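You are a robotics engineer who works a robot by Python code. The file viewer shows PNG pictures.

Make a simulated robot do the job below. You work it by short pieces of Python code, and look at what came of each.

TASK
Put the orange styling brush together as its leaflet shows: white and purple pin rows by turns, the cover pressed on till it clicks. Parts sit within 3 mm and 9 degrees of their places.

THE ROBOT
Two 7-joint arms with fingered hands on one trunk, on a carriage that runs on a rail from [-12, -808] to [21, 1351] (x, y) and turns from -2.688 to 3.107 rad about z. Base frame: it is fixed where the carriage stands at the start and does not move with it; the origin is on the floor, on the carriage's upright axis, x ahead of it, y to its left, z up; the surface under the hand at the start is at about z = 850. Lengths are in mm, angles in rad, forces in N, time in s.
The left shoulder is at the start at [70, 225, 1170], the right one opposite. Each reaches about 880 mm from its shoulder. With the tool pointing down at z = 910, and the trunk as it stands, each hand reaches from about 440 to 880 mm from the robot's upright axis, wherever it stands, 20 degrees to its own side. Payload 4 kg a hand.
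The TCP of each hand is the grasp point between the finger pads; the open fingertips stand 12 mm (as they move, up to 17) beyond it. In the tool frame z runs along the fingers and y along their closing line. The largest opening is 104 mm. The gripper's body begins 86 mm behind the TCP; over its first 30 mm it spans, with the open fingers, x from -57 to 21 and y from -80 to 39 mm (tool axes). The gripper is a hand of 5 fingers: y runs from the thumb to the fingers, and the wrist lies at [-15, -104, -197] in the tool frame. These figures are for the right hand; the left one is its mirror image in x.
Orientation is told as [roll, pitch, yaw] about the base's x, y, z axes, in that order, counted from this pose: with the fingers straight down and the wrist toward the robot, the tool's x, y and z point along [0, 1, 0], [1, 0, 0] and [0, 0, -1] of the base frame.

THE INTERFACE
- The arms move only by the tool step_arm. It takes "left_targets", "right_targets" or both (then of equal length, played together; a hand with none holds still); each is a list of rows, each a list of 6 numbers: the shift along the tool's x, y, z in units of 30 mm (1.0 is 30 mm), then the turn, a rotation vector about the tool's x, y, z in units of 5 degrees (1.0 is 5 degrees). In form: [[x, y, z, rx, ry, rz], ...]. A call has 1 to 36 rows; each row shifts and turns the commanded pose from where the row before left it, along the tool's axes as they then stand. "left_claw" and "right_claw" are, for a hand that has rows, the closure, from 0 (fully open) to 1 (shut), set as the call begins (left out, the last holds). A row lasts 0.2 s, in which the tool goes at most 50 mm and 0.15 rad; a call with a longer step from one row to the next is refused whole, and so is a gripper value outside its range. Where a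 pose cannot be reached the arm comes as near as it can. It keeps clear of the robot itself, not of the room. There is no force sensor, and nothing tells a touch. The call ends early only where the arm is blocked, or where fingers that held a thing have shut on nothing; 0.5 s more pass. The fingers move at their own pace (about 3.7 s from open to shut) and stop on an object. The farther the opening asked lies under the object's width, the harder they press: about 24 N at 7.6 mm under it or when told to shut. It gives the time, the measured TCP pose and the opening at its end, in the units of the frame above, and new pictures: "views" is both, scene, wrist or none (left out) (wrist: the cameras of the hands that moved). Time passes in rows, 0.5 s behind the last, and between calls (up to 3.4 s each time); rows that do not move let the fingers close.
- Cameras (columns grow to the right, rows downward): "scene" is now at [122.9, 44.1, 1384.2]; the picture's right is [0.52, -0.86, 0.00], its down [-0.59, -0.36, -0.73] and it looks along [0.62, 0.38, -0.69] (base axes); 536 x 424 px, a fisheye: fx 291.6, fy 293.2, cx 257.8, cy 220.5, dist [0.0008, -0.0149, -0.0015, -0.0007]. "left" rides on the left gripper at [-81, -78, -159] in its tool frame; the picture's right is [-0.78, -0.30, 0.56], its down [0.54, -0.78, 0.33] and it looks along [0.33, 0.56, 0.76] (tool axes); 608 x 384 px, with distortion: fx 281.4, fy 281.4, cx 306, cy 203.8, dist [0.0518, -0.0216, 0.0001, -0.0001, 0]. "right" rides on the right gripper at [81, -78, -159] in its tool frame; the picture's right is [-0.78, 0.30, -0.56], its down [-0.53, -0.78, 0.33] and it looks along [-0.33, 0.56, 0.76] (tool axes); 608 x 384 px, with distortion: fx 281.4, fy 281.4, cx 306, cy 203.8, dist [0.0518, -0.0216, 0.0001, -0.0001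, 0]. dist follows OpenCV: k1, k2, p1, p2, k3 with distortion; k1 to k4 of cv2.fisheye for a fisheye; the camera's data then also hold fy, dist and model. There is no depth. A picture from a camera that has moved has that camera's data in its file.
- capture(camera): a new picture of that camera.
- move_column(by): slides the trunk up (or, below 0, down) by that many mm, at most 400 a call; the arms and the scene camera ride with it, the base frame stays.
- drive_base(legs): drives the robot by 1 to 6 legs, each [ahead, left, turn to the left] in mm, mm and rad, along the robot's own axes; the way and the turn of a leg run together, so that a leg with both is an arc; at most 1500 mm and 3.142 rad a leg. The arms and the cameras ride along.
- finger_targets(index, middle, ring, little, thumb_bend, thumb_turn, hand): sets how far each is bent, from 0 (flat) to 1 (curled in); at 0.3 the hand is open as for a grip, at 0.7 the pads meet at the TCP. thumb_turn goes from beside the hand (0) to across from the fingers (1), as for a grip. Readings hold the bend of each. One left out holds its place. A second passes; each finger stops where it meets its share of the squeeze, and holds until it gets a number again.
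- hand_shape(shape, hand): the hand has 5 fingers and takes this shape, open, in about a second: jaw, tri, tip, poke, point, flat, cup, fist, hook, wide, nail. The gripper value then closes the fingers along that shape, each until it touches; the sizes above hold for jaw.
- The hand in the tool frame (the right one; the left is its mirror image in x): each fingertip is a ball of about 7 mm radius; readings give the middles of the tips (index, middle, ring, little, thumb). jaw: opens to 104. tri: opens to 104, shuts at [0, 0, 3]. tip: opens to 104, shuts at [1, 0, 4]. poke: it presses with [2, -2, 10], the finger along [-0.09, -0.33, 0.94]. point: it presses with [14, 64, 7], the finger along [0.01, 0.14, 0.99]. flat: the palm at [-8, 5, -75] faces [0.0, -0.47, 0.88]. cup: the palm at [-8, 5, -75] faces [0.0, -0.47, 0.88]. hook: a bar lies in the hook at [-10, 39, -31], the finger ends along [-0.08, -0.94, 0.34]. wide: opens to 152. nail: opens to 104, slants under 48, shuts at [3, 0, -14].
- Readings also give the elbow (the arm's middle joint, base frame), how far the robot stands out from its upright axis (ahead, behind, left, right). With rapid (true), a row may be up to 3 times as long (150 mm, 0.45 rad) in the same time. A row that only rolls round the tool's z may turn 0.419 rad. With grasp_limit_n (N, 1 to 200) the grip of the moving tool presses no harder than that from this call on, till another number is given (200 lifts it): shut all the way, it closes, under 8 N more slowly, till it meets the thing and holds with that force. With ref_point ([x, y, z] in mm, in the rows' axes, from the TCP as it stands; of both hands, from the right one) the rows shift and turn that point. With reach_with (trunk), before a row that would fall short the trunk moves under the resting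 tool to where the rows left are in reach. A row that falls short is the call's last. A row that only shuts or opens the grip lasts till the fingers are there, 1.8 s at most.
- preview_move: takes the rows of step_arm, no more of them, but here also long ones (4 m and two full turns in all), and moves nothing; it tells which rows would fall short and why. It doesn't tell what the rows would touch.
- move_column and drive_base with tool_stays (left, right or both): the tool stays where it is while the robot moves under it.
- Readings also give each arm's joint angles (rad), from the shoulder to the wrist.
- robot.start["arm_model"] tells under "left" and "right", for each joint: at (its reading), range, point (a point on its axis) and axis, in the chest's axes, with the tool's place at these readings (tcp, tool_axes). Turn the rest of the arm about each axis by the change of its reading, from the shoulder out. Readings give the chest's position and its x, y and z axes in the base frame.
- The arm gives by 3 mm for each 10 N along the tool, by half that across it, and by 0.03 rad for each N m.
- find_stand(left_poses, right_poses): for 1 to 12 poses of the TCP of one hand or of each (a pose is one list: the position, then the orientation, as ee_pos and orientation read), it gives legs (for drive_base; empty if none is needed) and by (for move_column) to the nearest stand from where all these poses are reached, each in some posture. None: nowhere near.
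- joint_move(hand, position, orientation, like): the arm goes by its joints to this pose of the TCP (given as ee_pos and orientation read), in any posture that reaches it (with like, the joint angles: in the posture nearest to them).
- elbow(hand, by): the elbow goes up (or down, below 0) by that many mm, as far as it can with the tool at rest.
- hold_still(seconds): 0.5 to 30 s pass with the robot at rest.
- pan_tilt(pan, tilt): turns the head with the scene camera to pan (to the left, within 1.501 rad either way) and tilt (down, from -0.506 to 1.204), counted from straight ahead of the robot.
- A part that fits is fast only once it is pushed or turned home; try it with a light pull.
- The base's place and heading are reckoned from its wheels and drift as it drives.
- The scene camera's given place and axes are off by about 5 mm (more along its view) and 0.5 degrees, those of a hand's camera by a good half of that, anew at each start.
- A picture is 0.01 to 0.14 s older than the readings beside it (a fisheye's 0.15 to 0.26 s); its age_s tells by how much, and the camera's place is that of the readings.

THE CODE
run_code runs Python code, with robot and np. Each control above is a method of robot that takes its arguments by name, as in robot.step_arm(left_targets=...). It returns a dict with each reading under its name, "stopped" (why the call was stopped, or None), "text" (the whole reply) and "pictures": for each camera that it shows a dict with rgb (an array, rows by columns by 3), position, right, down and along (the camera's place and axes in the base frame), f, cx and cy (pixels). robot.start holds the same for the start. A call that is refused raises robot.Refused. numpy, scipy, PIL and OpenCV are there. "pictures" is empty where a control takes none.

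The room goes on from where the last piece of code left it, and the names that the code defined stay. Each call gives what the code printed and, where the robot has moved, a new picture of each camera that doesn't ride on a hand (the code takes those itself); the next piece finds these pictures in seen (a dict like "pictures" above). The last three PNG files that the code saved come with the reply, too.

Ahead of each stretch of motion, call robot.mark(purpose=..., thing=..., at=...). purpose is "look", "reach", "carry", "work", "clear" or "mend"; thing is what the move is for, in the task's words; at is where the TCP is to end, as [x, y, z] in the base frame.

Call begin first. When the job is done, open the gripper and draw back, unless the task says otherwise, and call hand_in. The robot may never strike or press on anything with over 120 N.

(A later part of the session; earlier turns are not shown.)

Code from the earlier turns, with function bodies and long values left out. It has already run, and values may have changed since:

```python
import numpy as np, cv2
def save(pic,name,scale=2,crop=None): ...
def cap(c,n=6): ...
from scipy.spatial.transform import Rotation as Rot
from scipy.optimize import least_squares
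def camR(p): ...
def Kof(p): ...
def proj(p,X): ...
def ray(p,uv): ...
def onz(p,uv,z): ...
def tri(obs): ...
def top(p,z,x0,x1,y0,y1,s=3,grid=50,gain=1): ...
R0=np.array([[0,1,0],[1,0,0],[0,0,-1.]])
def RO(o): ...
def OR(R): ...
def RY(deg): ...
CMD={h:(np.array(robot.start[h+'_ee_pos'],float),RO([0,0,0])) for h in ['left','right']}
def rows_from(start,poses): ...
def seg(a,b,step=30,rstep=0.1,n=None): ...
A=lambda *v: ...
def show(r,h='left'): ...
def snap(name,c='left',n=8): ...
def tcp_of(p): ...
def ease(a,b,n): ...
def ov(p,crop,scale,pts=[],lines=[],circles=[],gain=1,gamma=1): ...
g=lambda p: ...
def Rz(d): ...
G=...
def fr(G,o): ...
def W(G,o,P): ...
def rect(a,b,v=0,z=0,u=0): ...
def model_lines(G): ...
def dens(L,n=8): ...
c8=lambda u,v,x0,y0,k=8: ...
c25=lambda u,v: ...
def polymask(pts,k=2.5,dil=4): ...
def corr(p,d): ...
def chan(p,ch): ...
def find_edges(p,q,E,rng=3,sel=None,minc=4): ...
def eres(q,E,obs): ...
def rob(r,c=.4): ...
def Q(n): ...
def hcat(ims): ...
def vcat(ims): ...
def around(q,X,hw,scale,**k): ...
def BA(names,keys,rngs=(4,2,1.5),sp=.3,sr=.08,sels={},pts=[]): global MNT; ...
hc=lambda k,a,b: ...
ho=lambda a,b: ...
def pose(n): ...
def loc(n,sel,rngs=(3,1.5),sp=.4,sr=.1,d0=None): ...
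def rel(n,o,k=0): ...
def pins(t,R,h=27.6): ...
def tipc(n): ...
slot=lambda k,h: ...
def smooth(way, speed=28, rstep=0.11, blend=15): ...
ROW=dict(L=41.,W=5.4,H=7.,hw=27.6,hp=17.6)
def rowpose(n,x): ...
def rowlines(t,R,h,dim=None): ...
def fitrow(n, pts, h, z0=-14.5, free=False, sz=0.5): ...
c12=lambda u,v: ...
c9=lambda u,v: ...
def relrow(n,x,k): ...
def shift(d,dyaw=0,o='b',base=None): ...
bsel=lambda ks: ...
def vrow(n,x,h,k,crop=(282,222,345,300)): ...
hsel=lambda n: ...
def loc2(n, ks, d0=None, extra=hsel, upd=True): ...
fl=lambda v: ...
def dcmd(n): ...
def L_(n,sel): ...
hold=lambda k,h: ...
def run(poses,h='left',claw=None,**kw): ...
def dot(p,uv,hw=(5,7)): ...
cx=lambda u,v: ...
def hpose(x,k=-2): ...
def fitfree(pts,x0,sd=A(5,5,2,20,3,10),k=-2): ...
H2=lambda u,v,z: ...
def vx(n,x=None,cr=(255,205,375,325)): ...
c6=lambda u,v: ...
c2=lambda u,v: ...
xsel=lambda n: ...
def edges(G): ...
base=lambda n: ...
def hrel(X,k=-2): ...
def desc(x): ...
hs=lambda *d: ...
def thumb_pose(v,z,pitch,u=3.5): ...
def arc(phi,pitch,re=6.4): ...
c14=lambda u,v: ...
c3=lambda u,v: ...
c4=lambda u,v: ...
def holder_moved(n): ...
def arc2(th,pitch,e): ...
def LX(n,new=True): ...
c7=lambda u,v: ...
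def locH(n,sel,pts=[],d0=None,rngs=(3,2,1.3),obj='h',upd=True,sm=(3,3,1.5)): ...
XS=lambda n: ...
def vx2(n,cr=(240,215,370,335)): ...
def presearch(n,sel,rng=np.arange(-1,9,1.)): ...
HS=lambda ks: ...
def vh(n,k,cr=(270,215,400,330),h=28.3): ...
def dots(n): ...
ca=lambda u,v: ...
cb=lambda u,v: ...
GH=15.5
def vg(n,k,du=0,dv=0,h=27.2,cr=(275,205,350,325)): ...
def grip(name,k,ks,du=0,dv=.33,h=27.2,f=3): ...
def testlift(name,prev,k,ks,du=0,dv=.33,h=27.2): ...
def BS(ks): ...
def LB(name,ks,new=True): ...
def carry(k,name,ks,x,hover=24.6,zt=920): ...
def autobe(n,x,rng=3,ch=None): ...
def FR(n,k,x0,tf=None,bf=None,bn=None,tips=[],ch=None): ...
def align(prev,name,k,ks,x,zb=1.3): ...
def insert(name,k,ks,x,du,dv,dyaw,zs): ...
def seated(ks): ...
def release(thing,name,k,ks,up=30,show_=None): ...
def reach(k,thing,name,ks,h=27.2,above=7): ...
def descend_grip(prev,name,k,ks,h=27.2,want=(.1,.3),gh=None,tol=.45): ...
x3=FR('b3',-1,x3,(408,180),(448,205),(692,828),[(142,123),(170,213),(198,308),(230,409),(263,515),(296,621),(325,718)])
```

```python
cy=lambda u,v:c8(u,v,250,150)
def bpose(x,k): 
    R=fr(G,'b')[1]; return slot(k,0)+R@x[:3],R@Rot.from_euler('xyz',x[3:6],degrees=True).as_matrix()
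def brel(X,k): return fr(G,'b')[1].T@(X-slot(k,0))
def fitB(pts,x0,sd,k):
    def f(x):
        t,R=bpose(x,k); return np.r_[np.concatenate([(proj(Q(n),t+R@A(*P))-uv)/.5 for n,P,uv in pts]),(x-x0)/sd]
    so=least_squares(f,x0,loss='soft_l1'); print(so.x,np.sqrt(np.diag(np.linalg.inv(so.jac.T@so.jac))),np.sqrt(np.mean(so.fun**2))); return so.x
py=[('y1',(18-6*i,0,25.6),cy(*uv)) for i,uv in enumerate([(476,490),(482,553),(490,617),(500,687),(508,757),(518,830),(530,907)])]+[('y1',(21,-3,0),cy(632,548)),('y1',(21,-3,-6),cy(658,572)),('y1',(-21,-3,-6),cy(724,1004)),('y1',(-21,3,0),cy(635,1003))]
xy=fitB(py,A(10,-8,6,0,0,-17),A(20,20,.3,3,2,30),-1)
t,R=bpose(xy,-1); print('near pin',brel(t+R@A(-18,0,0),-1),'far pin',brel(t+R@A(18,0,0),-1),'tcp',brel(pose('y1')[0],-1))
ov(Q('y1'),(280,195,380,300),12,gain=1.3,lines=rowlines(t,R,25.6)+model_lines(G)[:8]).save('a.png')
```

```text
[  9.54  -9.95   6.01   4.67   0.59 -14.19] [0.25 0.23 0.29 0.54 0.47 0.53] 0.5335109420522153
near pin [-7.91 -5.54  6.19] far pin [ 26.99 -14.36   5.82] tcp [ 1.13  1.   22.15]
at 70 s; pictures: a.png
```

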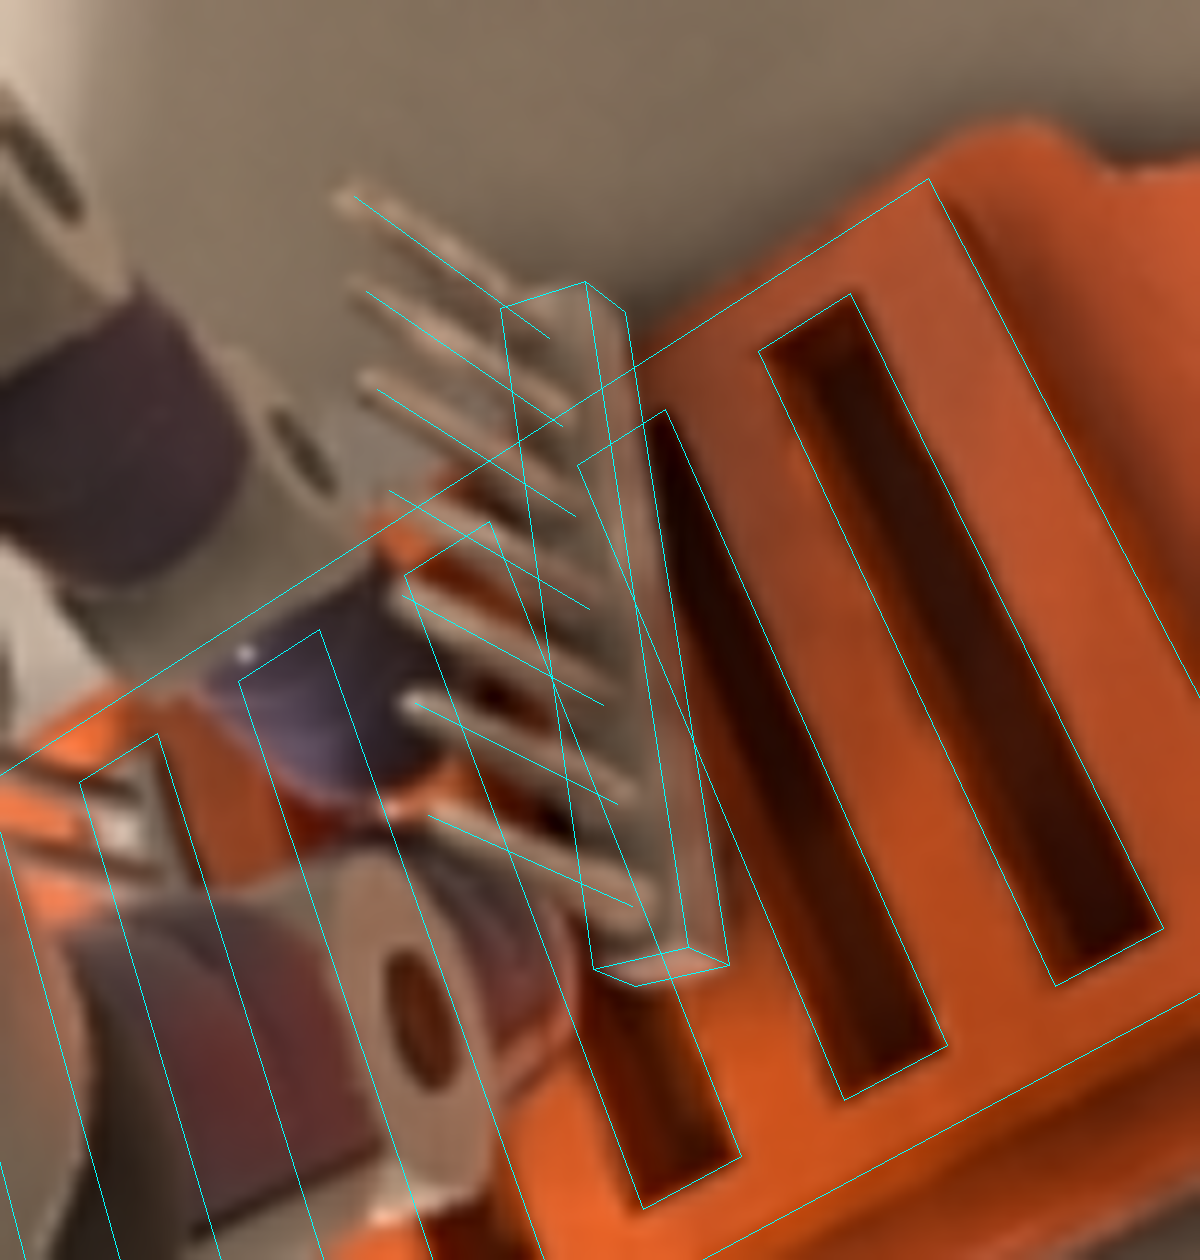

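```python
robot.mark(purpose='mend',thing='third white pin row',at=fl(slot(-1,19.5)+fr(G,'b')[1]@A(10,-9.5,0)))
r=run([shift([0,v,0]) for v in (.4,1,1.6,2.2,2.6,2.8,3,3,3)],claw=0.5)
LB('y2',[-3,-1,-2]); rel('y2','b',-1); dots('y2')
hcat([ov(Q('y2'),(295,195,360,300),12,gain=1.4),ov(Q('y2'),(295,195,360,300),12,gain=1.4,lines=rowlines(*bpose(xy,-1),25.6)+model_lines(G)[:8])]).save('a.png')
```

```text
t 73.0 stopped None | pos [506.3, 449.3, 886.5] cmd [507.2  449.01 884.54] | ori [0.   0.17 5.73] cmd [0.   0.   5.51] | gap 50.8
   tips [[0.7, 32.4, 4.1], [9.2, -4.0, -46.7], [25.1, -7.5, -56.3], [36.2, -8.1, -61.9], [0.3, -33.0, 3.2]] bend [0.5, 0.93, 0.95, 0.96, 0.5, 1.0] chest [-0.1, -0.1, 1169.3]
y2 467 med 0.14 b moved [0.06 0.03 0.  ] -0.01 tcp-cmd [-0.98  0.36  1.37]
rel to b -1 [ 0.55  3.48 22.11] [ 0.01  0.15 -0.46]
dots [array([-10.07,  36.92]), array([ -6.79, -41.18])]
at 73 s; pictures: scene, a.png
```

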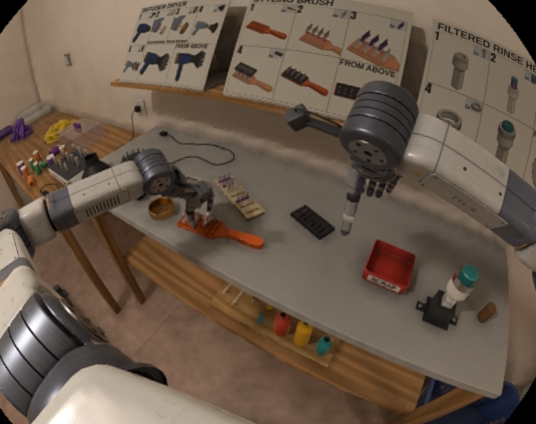

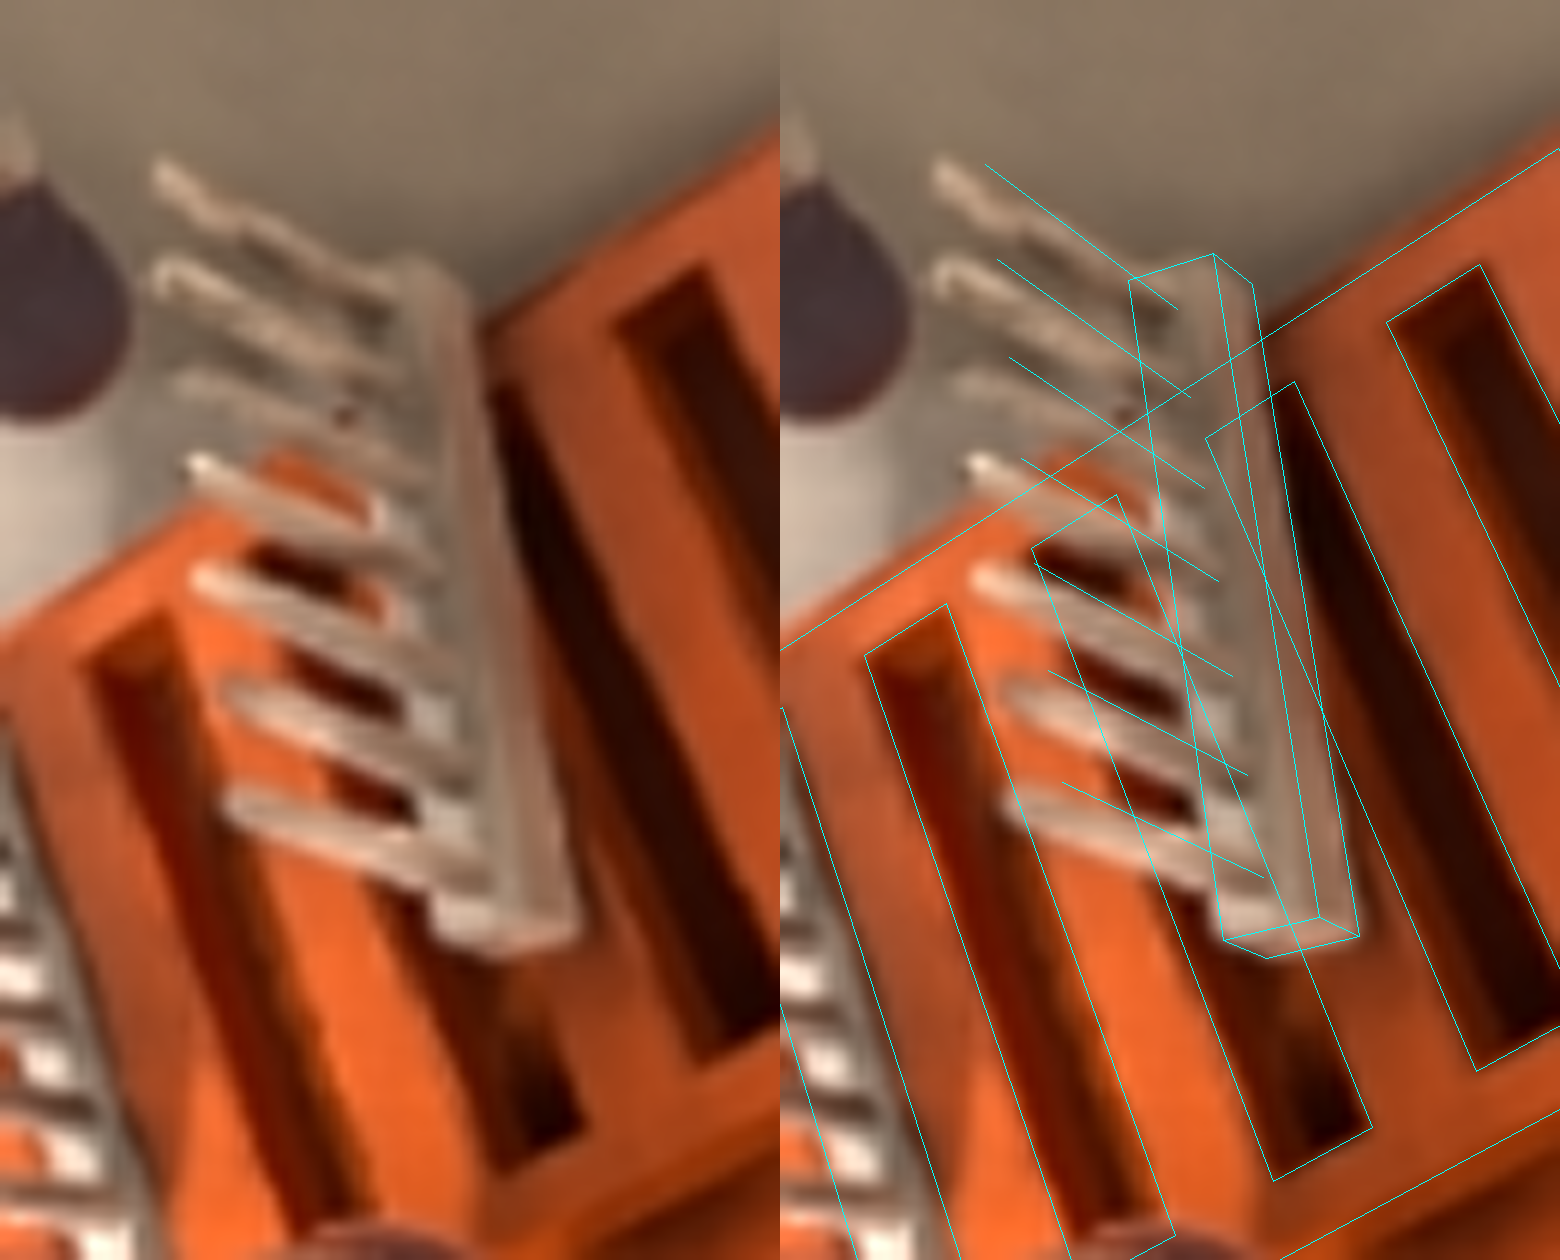

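```python
cz=lambda u,v:c8(u,v,295,195,12)
pbase=[('y2',(21,-3,0),cz(422,252)),('y2',(21,-3,-6),cz(468,285)),('y2',(-21,-3,-6),cz(583,938)),('y2',(-21,3,0),cz(434,936)),('y2',(-21,3,-6),cz(488,962))]
ptip=[('y2',(18-6*i,0,25.8),cz(*uv)) for i,uv in enumerate([(167,175),(173,273),(186,378),(199,468),(208,578),(230,695),(238,803)])]
xa=fitB(pbase,A(10,-9,6,0,0,-14),A(20,20,.01,.01,.01,30),-1); xt=fitB(ptip,A(10,-9,6,0,0,-14),A(20,20,.01,.01,.01,30),-1)
xy=fitB(pbase+ptip,A(10,-9,6,0,0,-14),A(20,20,.01,.01,.01,30),-1)
def inhand(n,tR):
    t,R=pose(n); Rb=R@R0.T; x=np.r_[Rb.T@(tR[0]-t),Rot.from_matrix(Rb.T@tR[1]).as_euler('xyz',degrees=True)]; print('row in hand',x); return x
def toward(n,tR,want):
    # command that puts the row at 'want' in the hand
    t,R=pose(n); x=inhand(n,tR); dy=x[5]-want[5]; Rb=Rz(dy)@R@R0.T
    return (CMD['left'][0]+(tR[0]-Rb@want[:3])-t,Rz(dy)@CMD['left'][1])
WANT=A(-.6,.3,-13.5,0,0,0)
tg=toward('y2',bpose(xy,-1),WANT+A(0,0,-2,0,0,0))
run(smooth([CMD['left'],tg],speed=7))
LB('y3',[-3,-1,-2]); inhand('y3',bpose(xy,-1)); dots('y3')
def vy(n,x,k=-1,cr=(278,205,345,310)): return hcat([ov(Q(n),cr,11,gain=1.4),ov(Q(n),cr,11,gain=1.4,lines=rowlines(*bpose(x,k),25.8)+model_lines(G)[:8])])
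vy('y3',xy).save('a.png')
```

```text
[  9.67  -9.37   6.     0.     0.   -14.21] [0.21 0.2  0.01 0.01 0.01 0.55] 0.48032131420571617
[  9.71  -9.46   6.     0.    -0.   -14.59] [0.18 0.16 0.01 0.01 0.01 0.76] 0.563589997701356
[  9.69  -9.42   6.     0.     0.   -14.35] [0.14 0.12 0.01 0.01 0.01 0.45] 0.5865403963408767
row in hand [  9.28 -12.83 -16.09   0.03  -0.14 -13.89]
t 74.1 stopped None | pos [518.1, 436.0, 884.6] cmd [518.24 436.75 883.93] | ori [ 0.11  0.29 -8.37] cmd [ 0.    0.   -8.38] | gap 50.8
   tips [[0.7, 32.4, 4.1], [9.2, -4.0, -46.7], [25.1, -7.5, -56.3], [36.2, -8.1, -61.9], [0.3, -33.0, 3.2]] bend [0.5, 0.93, 0.95, 0.96, 0.5, 1.0] chest [-0.1, -0.1, 1169.3]
y3 343 med 0.12 b moved [-0.07 -0.19  0.  ] -0.01 tcp-cmd [-0.56  0.41  0.56]
row in hand [ -1.04  -0.02 -14.69  -0.03  -0.11   0.04]
dots [array([-10.11,  36.98]), array([ -6.8 , -41.15])]
at 74 s; pictures: scene, a.png
```

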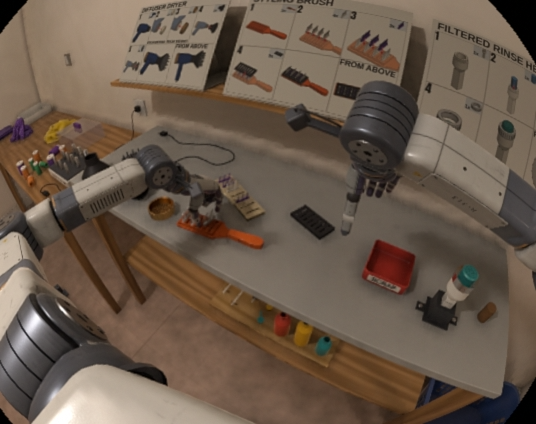

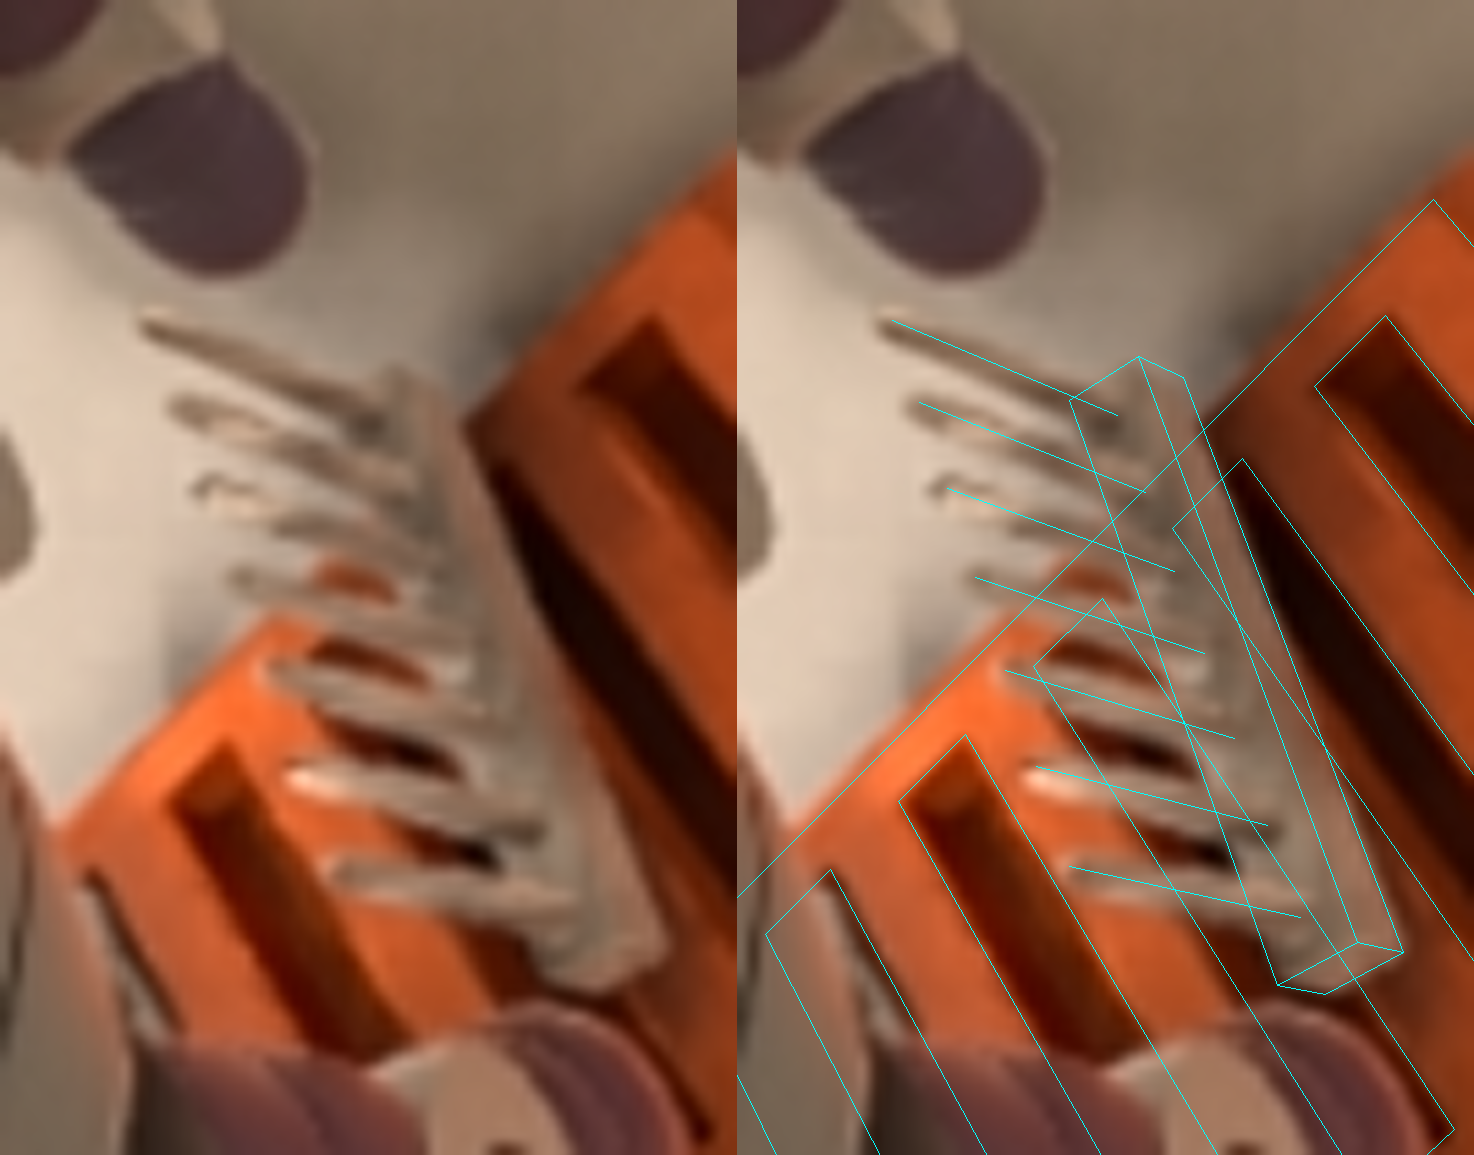

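```python
r=run([CMD['left']],claw=1.0,grasp_limit_n=2)
if r['left_finger_gap']>36: r=run([CMD['left']]*2)
LB('y4',[-3,-2]); inhand('y4',bpose(xy,-1)); dots('y4')
x3=inhand('y4',bpose(xy,-1)); vrow('y4',x3,25.8,-1).save('a.png')
```

```text
t 75.5 stopped None | pos [518.0, 436.1, 884.7] cmd [518.24 436.75 883.93] | ori [ 0.06  0.34 -8.19] cmd [ 0.    0.   -8.38] | gap 36.7
   tips [[-0.2, 25.7, 4.3], [8.6, -4.1, -50.3], [25.2, -7.1, -57.7], [36.6, -8.0, -63.4], [0.1, -25.1, 2.5]] bend [0.56, 0.95, 0.97, 0.97, 0.57, 1.0] chest [-0.1, -0.1, 1169.3]
t 76.0 stopped None | pos [518.0, 436.1, 884.7] cmd [518.24 436.75 883.93] | ori [ 0.06  0.34 -8.19] cmd [ 0.    0.   -8.38] | gap 36.3
   tips [[-0.2, 25.7, 4.3], [8.6, -4.1, -50.3], [25.2, -7.1, -57.7], [36.0, -7.1, -63.8], [0.1, -25.1, 2.5]] bend [0.56, 0.95, 0.97, 0.98, 0.57, 1.0] chest [-0.1, -0.1, 1169.3]
y4 325 med 0.1 b moved [-0.19  0.06  0.  ] -0.01 tcp-cmd [-0.93  0.53  0.97]
row in hand [ -0.85  -0.1  -15.1   -0.1   -0.13  -0.09]
dots [array([-10.11,  30.97]), array([ -7.26, -34.02])]
row in hand [ -0.85  -0.1  -15.1   -0.1   -0.13  -0.09]
at 76 s; pictures: scene, a.png
```

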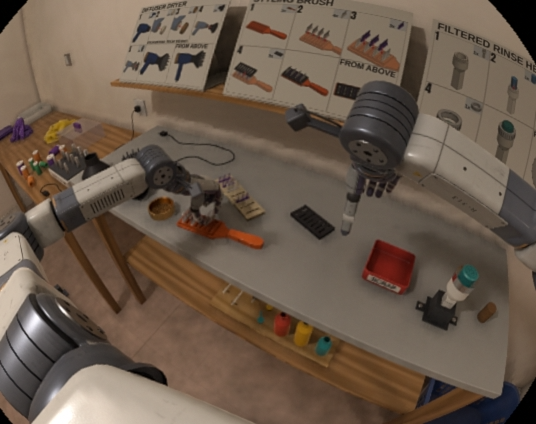

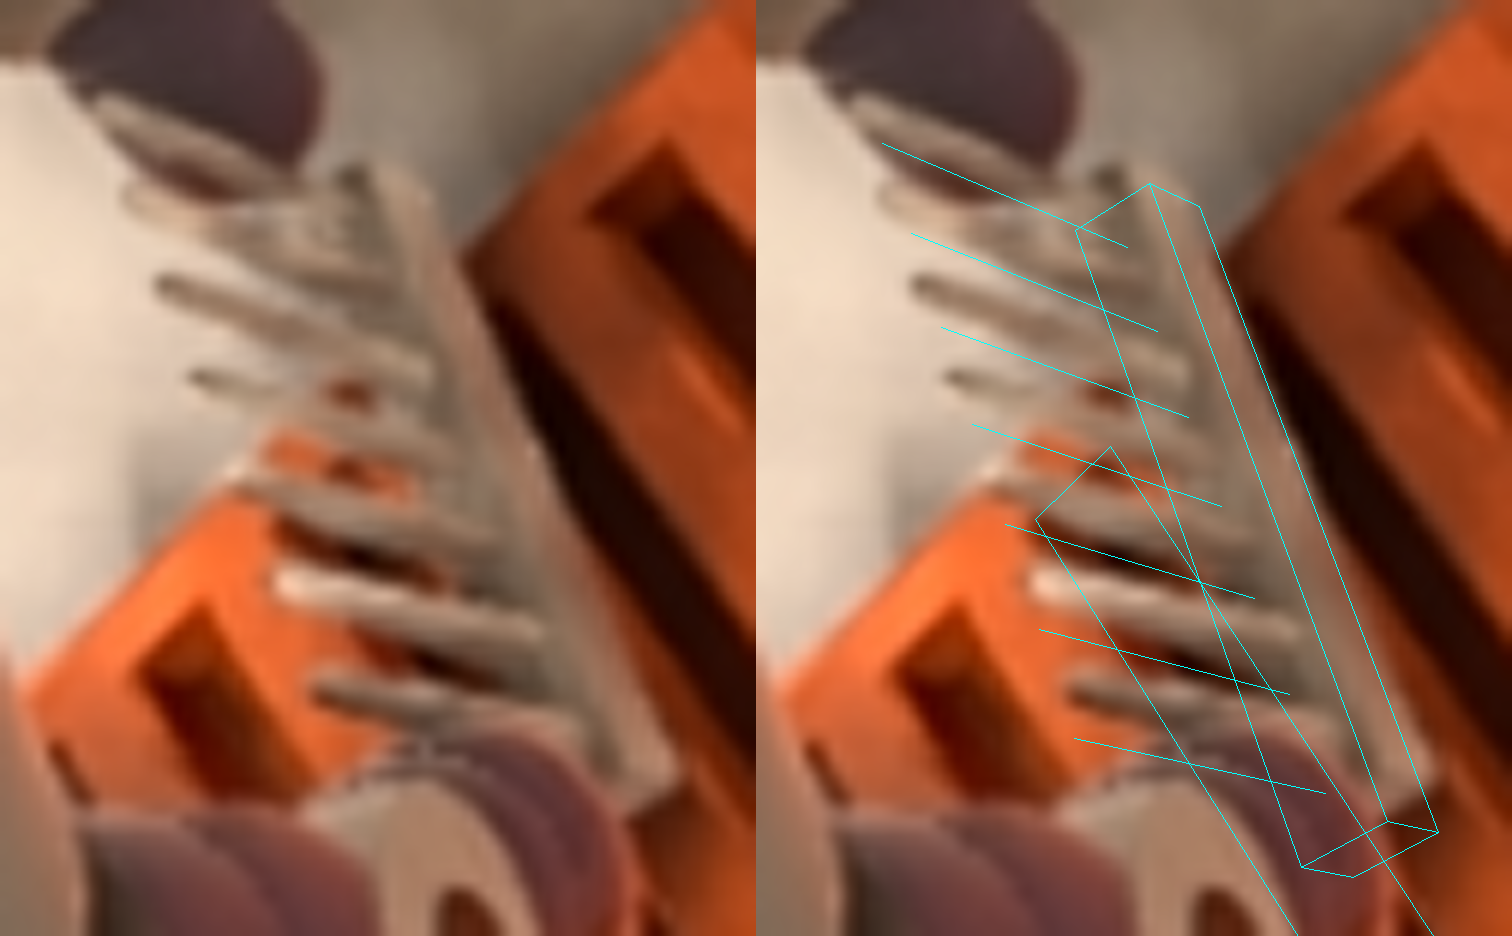

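```python
ROW['hw']=25.7
def padoff(n,x):
    o=dots(n); R=Rot.from_euler('xyz',x[3:6],degrees=True).as_matrix(); hz=-3.5-x[2]
    f=(x[:3]+R@A(19,0,hz))[1]; m=(x[:3]+R@A(-19,0,hz))[1]
    print('far end',round(f,2),'rel index',round(f-(o[0][0]+9.6),2),'| near end',round(m,2),'rel thumb',round(m-(o[1][0]+6.95),2))
x3[2]=-14.9
x3=FR('y4',-1,x3,(372,158),(422,190),(686,779),[(110,108),(138,195),(170,284),(205,379),(240,483),(287,582),(322,690)]); padoff('y4',x3)
```

```text
y4 row in hand [  1.32  -0.45 -14.87  -0.09   0.33   3.02] sd [0.22 0.21 0.29 0.52 0.48 0.49] rms 0.63
y4 row in hand [  1.33  -0.52 -14.87  -0.25   0.31   2.86] sd [0.22 0.15 0.29 0.39 0.48 0.37] rms 0.68
row bottom centre rel slot [ 11.66 -10.37   0.23] angles [ -0.15   0.43 -11.4 ]
dots [array([-10.11,  30.97]), array([ -7.26, -34.02])]
far end 0.48 rel index 0.99 | near end -1.41 rel thumb -1.1
at 76 s; pictures: a.png
```

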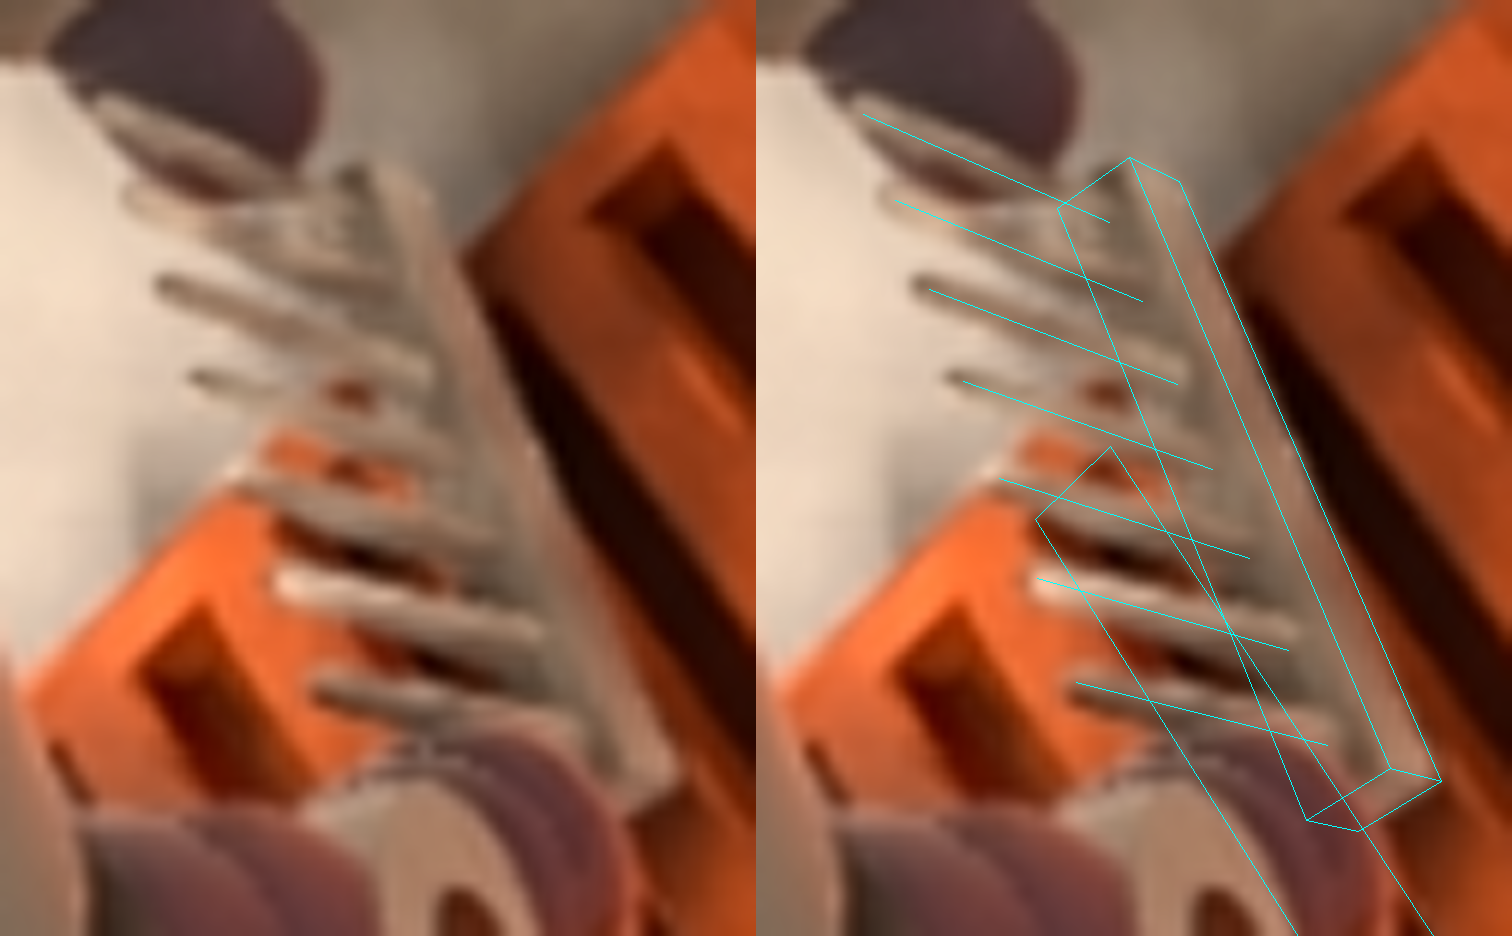

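```python
def place_cmd(n,x,k,zb,du=0,dv=0):
    t,R=pose(n); tr,Rr=rowpose(n,x); c,e=relrow(n,x,k); bot=tr+Rr@A(0,0,-6)
    tn=slot(k,zb)+fr(G,'b')[1]@A(du,dv,0)-Rz(-e[2])@(bot-t)
    return (CMD['left'][0]+tn-t,Rz(-e[2])@CMD['left'][1])
robot.mark(purpose='carry',thing='third white pin row',at=fl(slot(-1,15)))
tg=place_cmd('y4',x3,-1,1.4); c0=CMD['left']
up=(c0[0]+A(0,0,3.5),c0[1]); over=(tg[0]+A(0,0,2),tg[1])
run([up]+ease(up,over,4)+[tg])
LB('b3c',[-3,-2]); relrow('b3c',x3,-1); padoff('b3c',x3); vrow('b3c',x3,25.7,-1).save('a.png')
```

```text
row bottom centre rel slot [ 11.66 -10.37   0.23] angles [ -0.15   0.43 -11.4 ]
t 77.5 stopped None | pos [505.6, 445.4, 886.9] cmd [505.44 445.6  885.1 ] | ori [0.11 0.11 3.09] cmd [0.   0.   3.02] | gap 36.3
   tips [[-0.2, 25.7, 4.3], [8.6, -4.1, -50.3], [25.2, -7.1, -57.7], [36.0, -7.1, -63.8], [0.1, -25.1, 2.5]] bend [0.56, 0.95, 0.97, 0.98, 0.57, 1.0] chest [-0.2, -0.0, 1169.3]
b3c 423 med 0.14 b moved [0.14 0.1  0.  ] 0.1 tcp-cmd [-0.77  1.24  1.72]
row bottom centre rel slot [0.06 0.58 2.14] angles [-0.15  0.45 -0.13]
dots [array([-10.1 ,  30.86]), array([ -7.22, -33.98])]
far end 0.48 rel index 0.98 | near end -1.41 rel thumb -1.15
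at 78 s; pictures: scene, a.png
```

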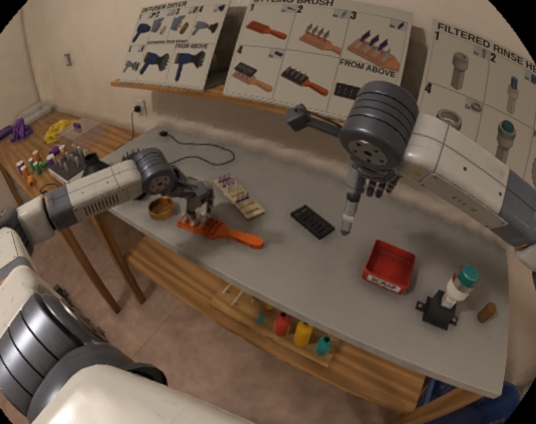

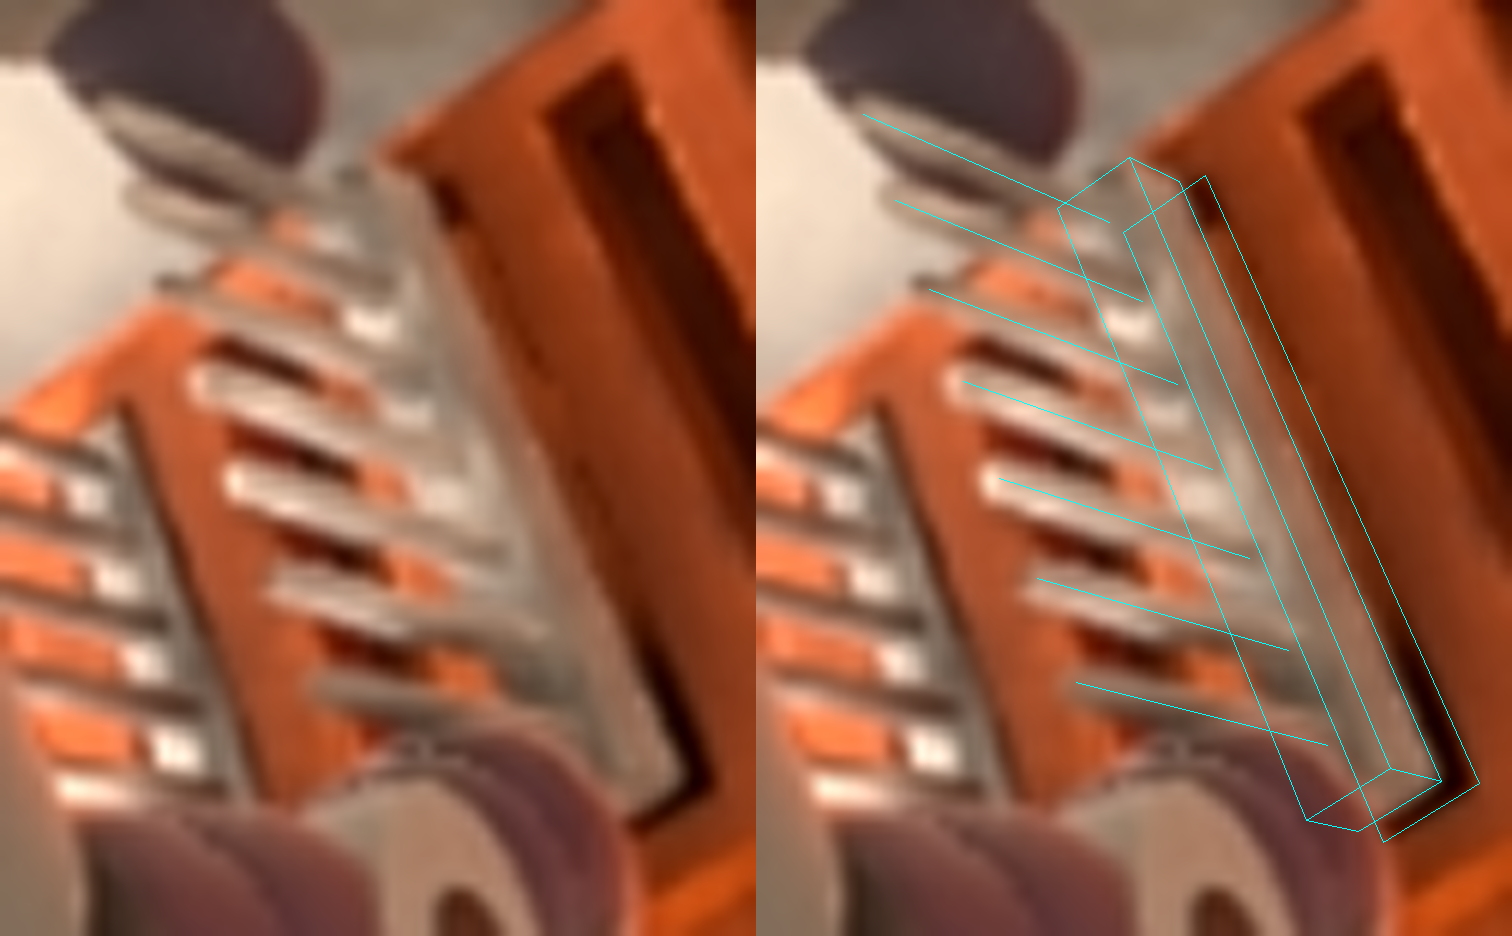

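```python
insert('b3d',-1,[-3,-2],x3,0,-.3,.1,(-1.2,-2.6,-3.8))
```

```text
t 78.5 stopped None | pos [505.4, 446.6, 882.2] cmd [505.48 445.3  881.3 ] | ori [0.11 0.11 3.09] cmd [0.   0.   3.12] | gap 36.3
   tips [[-0.2, 25.7, 4.3], [8.6, -4.1, -50.3], [25.2, -7.1, -57.7], [36.0, -7.1, -63.8], [0.1, -25.1, 2.5]] bend [0.56, 0.95, 0.97, 0.98, 0.57, 1.0] chest [-0.1, -0.1, 1169.3]
b3d 430 med 0.14 b moved [-0.04 -0.13  0.  ] 0.01 tcp-cmd [-0.8   0.82  1.87]
dots [array([-10.1 ,  30.86]), array([ -7.22, -33.96])]
row bottom centre rel slot [-0.   0.  -1.5] angles [-0.12  0.52 -0.19]
at 78 s; pictures: scene, a.png
```

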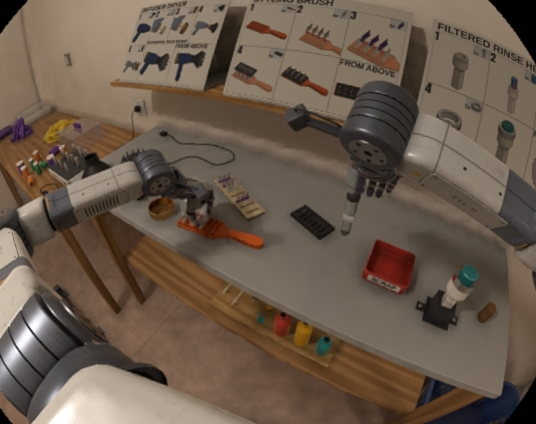

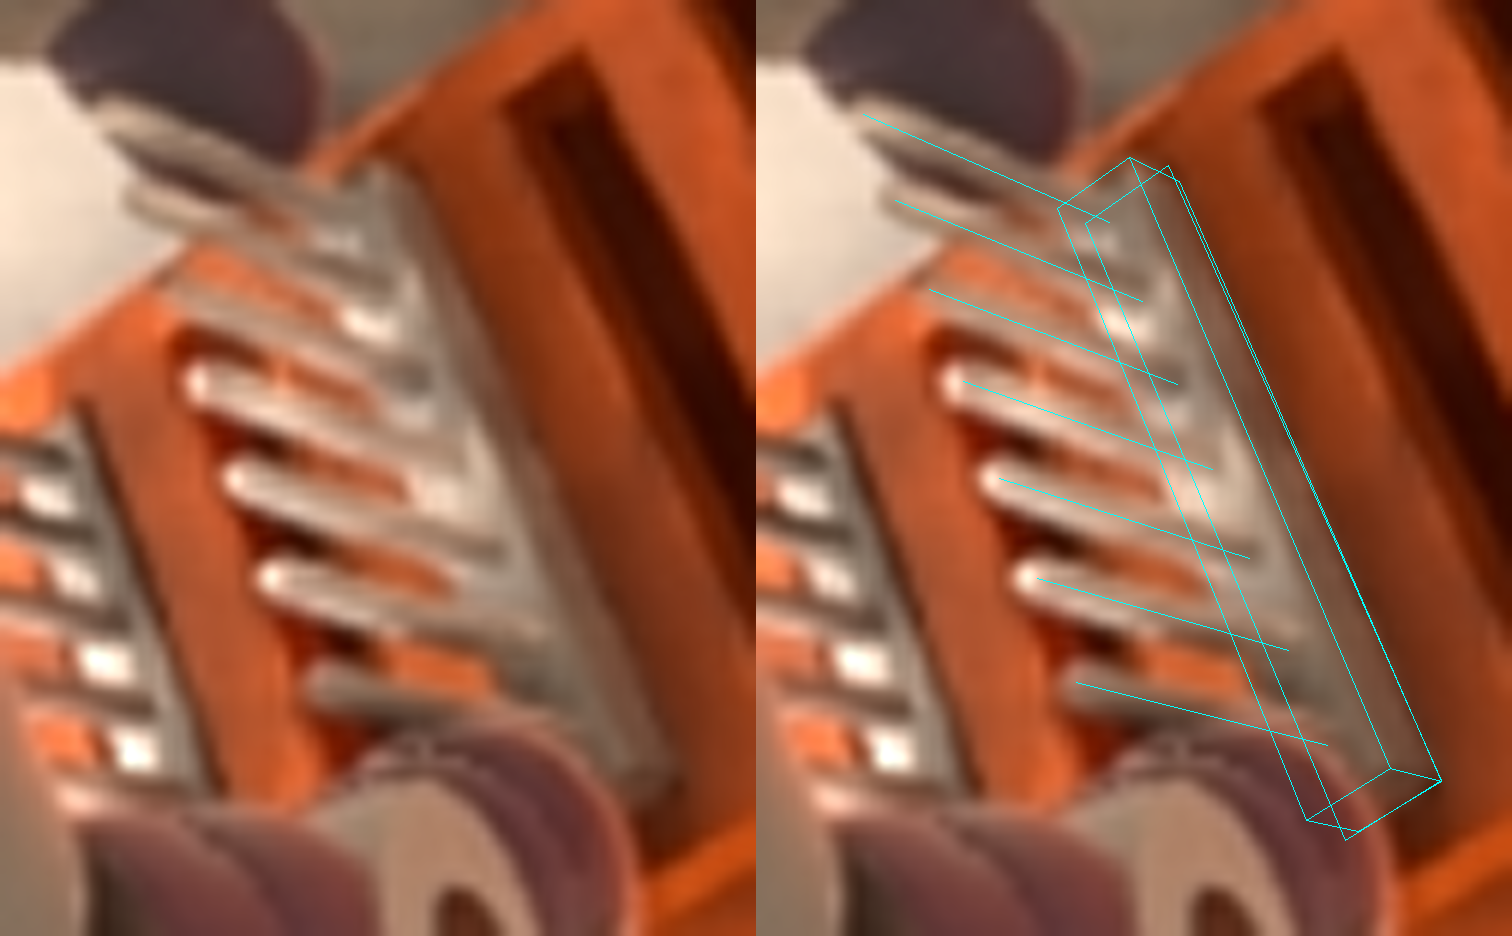

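```python
robot.mark(purpose='work',thing='third white pin row',at=fl(slot(-1,15)))
insert('b3e',-1,[-3,-2],x3,0,0,0,(-2,-3.6,-4.5))
```

```text
t 79.2 stopped None | pos [505.6, 445.6, 877.8] cmd [505.48 445.3  876.8 ] | ori [0.11 0.11 3.09] cmd [0.   0.   3.12] | gap 36.3
   tips [[-0.2, 25.7, 4.3], [8.6, -4.1, -50.3], [25.2, -7.1, -57.7], [36.0, -7.1, -63.8], [0.1, -25.1, 2.5]] bend [0.56, 0.95, 0.97, 0.98, 0.57, 1.0] chest [-0.1, -0.1, 1169.3]
b3e 428 med 0.12 b moved [0.14 0.03 0.  ] -0.09 tcp-cmd [-0.61  0.75  1.42]
dots [array([-10.12,  30.87]), array([ -7.21, -33.93])]
row bottom centre rel slot [ 0.08 -0.12 -6.45] angles [-0.13  0.48 -0.11]
at 79 s; pictures: scene, a.png
```

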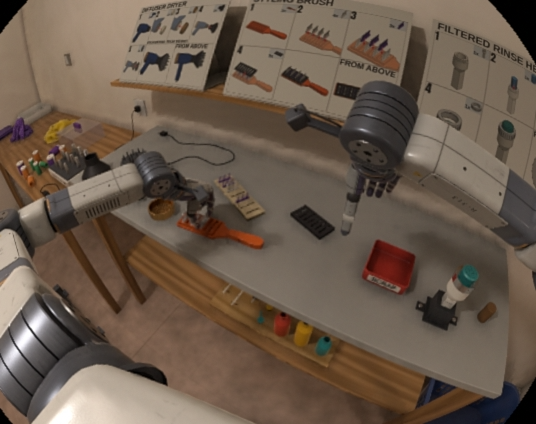

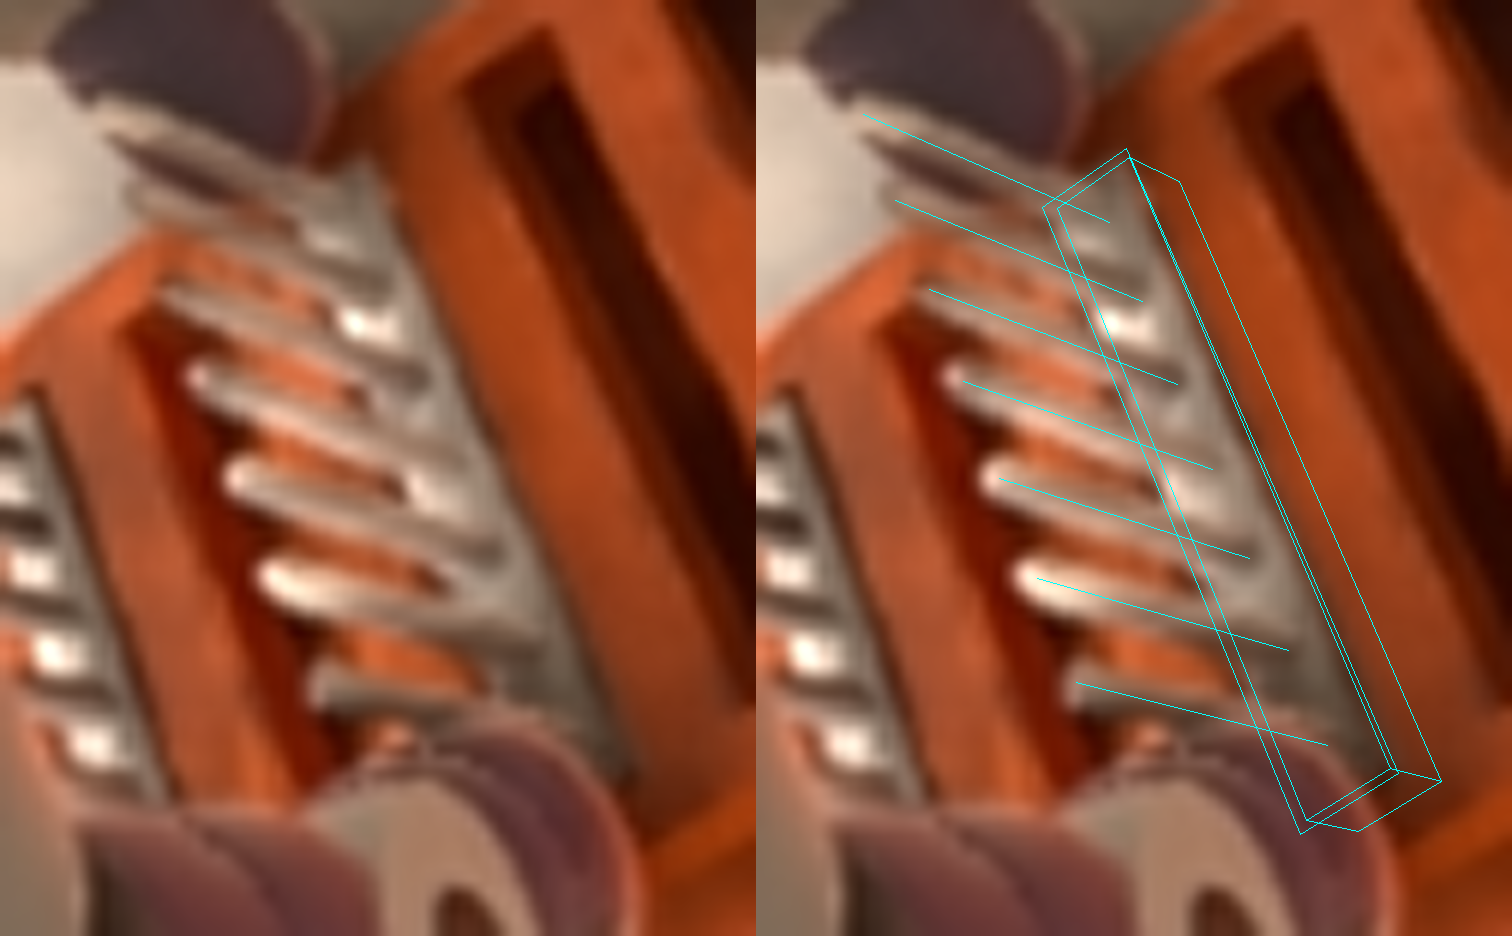

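```python
def reach(k,thing,name,ks,h=27.2,above=7,zv=917):
    RH=RY(G['hyaw']); tg=hold(k,GH+above)+fr(G,'h')[1]@A(-.5,0,0)-A(-.8,1,1)
    robot.mark(purpose='reach',thing=thing,at=fl(hold(k,GH)))
    run(smooth([CMD['left'],(A(tg[0],tg[1],zv),RH),(tg,RH)],blend=16))
    snap(name); locH(name,HS(ks),sm=(.4,.4,.2)); rel(name,'h',k); dots(name); vg(name,k,0,.15,h).save('a.png')
release('third white pin row','r3',-1,[-3,-2],show_=[-1,1])
reach(1,'fourth white pin row','h4',[-3,-2,0])
ov(Q('h4'),(170,0,608,384),3,lines=dens(model_lines(G)),gain=1.2).save('c.png')
```

```text
t 80.4 stopped None | pos [505.6, 445.7, 878.0] cmd [505.48 445.3  877.3 ] | ori [0.11 0.11 3.09] cmd [0.   0.   3.12] | gap 51.4
   tips [[0.4, 33.0, 4.7], [8.9, -4.1, -47.0], [23.8, -7.1, -56.0], [36.4, -8.4, -62.4], [0.2, -33.9, 3.2]] bend [0.5, 0.93, 0.95, 0.96, 0.5, 1.0] chest [-0.1, -0.1, 1169.3]
t 81.7 stopped None | pos [505.6, 446.3, 907.6] cmd [505.48 445.3  907.3 ] | ori [0.11 0.11 3.09] cmd [0.   0.   3.12] | gap 51.9
   tips [[0.4, 33.0, 4.7], [8.9, -4.1, -47.0], [23.8, -7.1, -56.0], [36.4, -8.4, -62.4], [0.2, -33.9, 3.2]] bend [0.5, 0.93, 0.95, 0.96, 0.5, 1.0] chest [-0.1, -0.1, 1169.3]
r3 405 med 0.12 b moved [-0.01 -0.03  0.  ] 0.0 tcp-cmd [-0.98  0.79  0.56]
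t 84.3 stopped None | pos [664.0, 461.2, 883.6] cmd [663.8  461.41 883.  ] | ori [  0.29   0.23 -27.1 ] cmd [  0.     0.   -27.36] | gap 52.3
   tips [[0.4, 33.0, 4.7], [8.9, -4.1, -47.0], [23.8, -7.1, -56.0], [36.4, -8.4, -62.4], [0.2, -33.9, 3.2]] bend [0.5, 0.93, 0.95, 0.96, 0.5, 1.0] chest [-0.1, -0.1, 1169.3]
h4 470 med 0.22 h moved [-0.06  0.34  0.  ] -0.1 tcp-cmd [-0.9   1.29  1.44]
rel to h 1 [-0.71 -0.13 22.94] [0.15 0.4  0.35]
dots [array([-9.95, 37.38]), array([ -6.71, -41.32])]
at 84 s; pictures: scene, b.png, a.png, c.png
```

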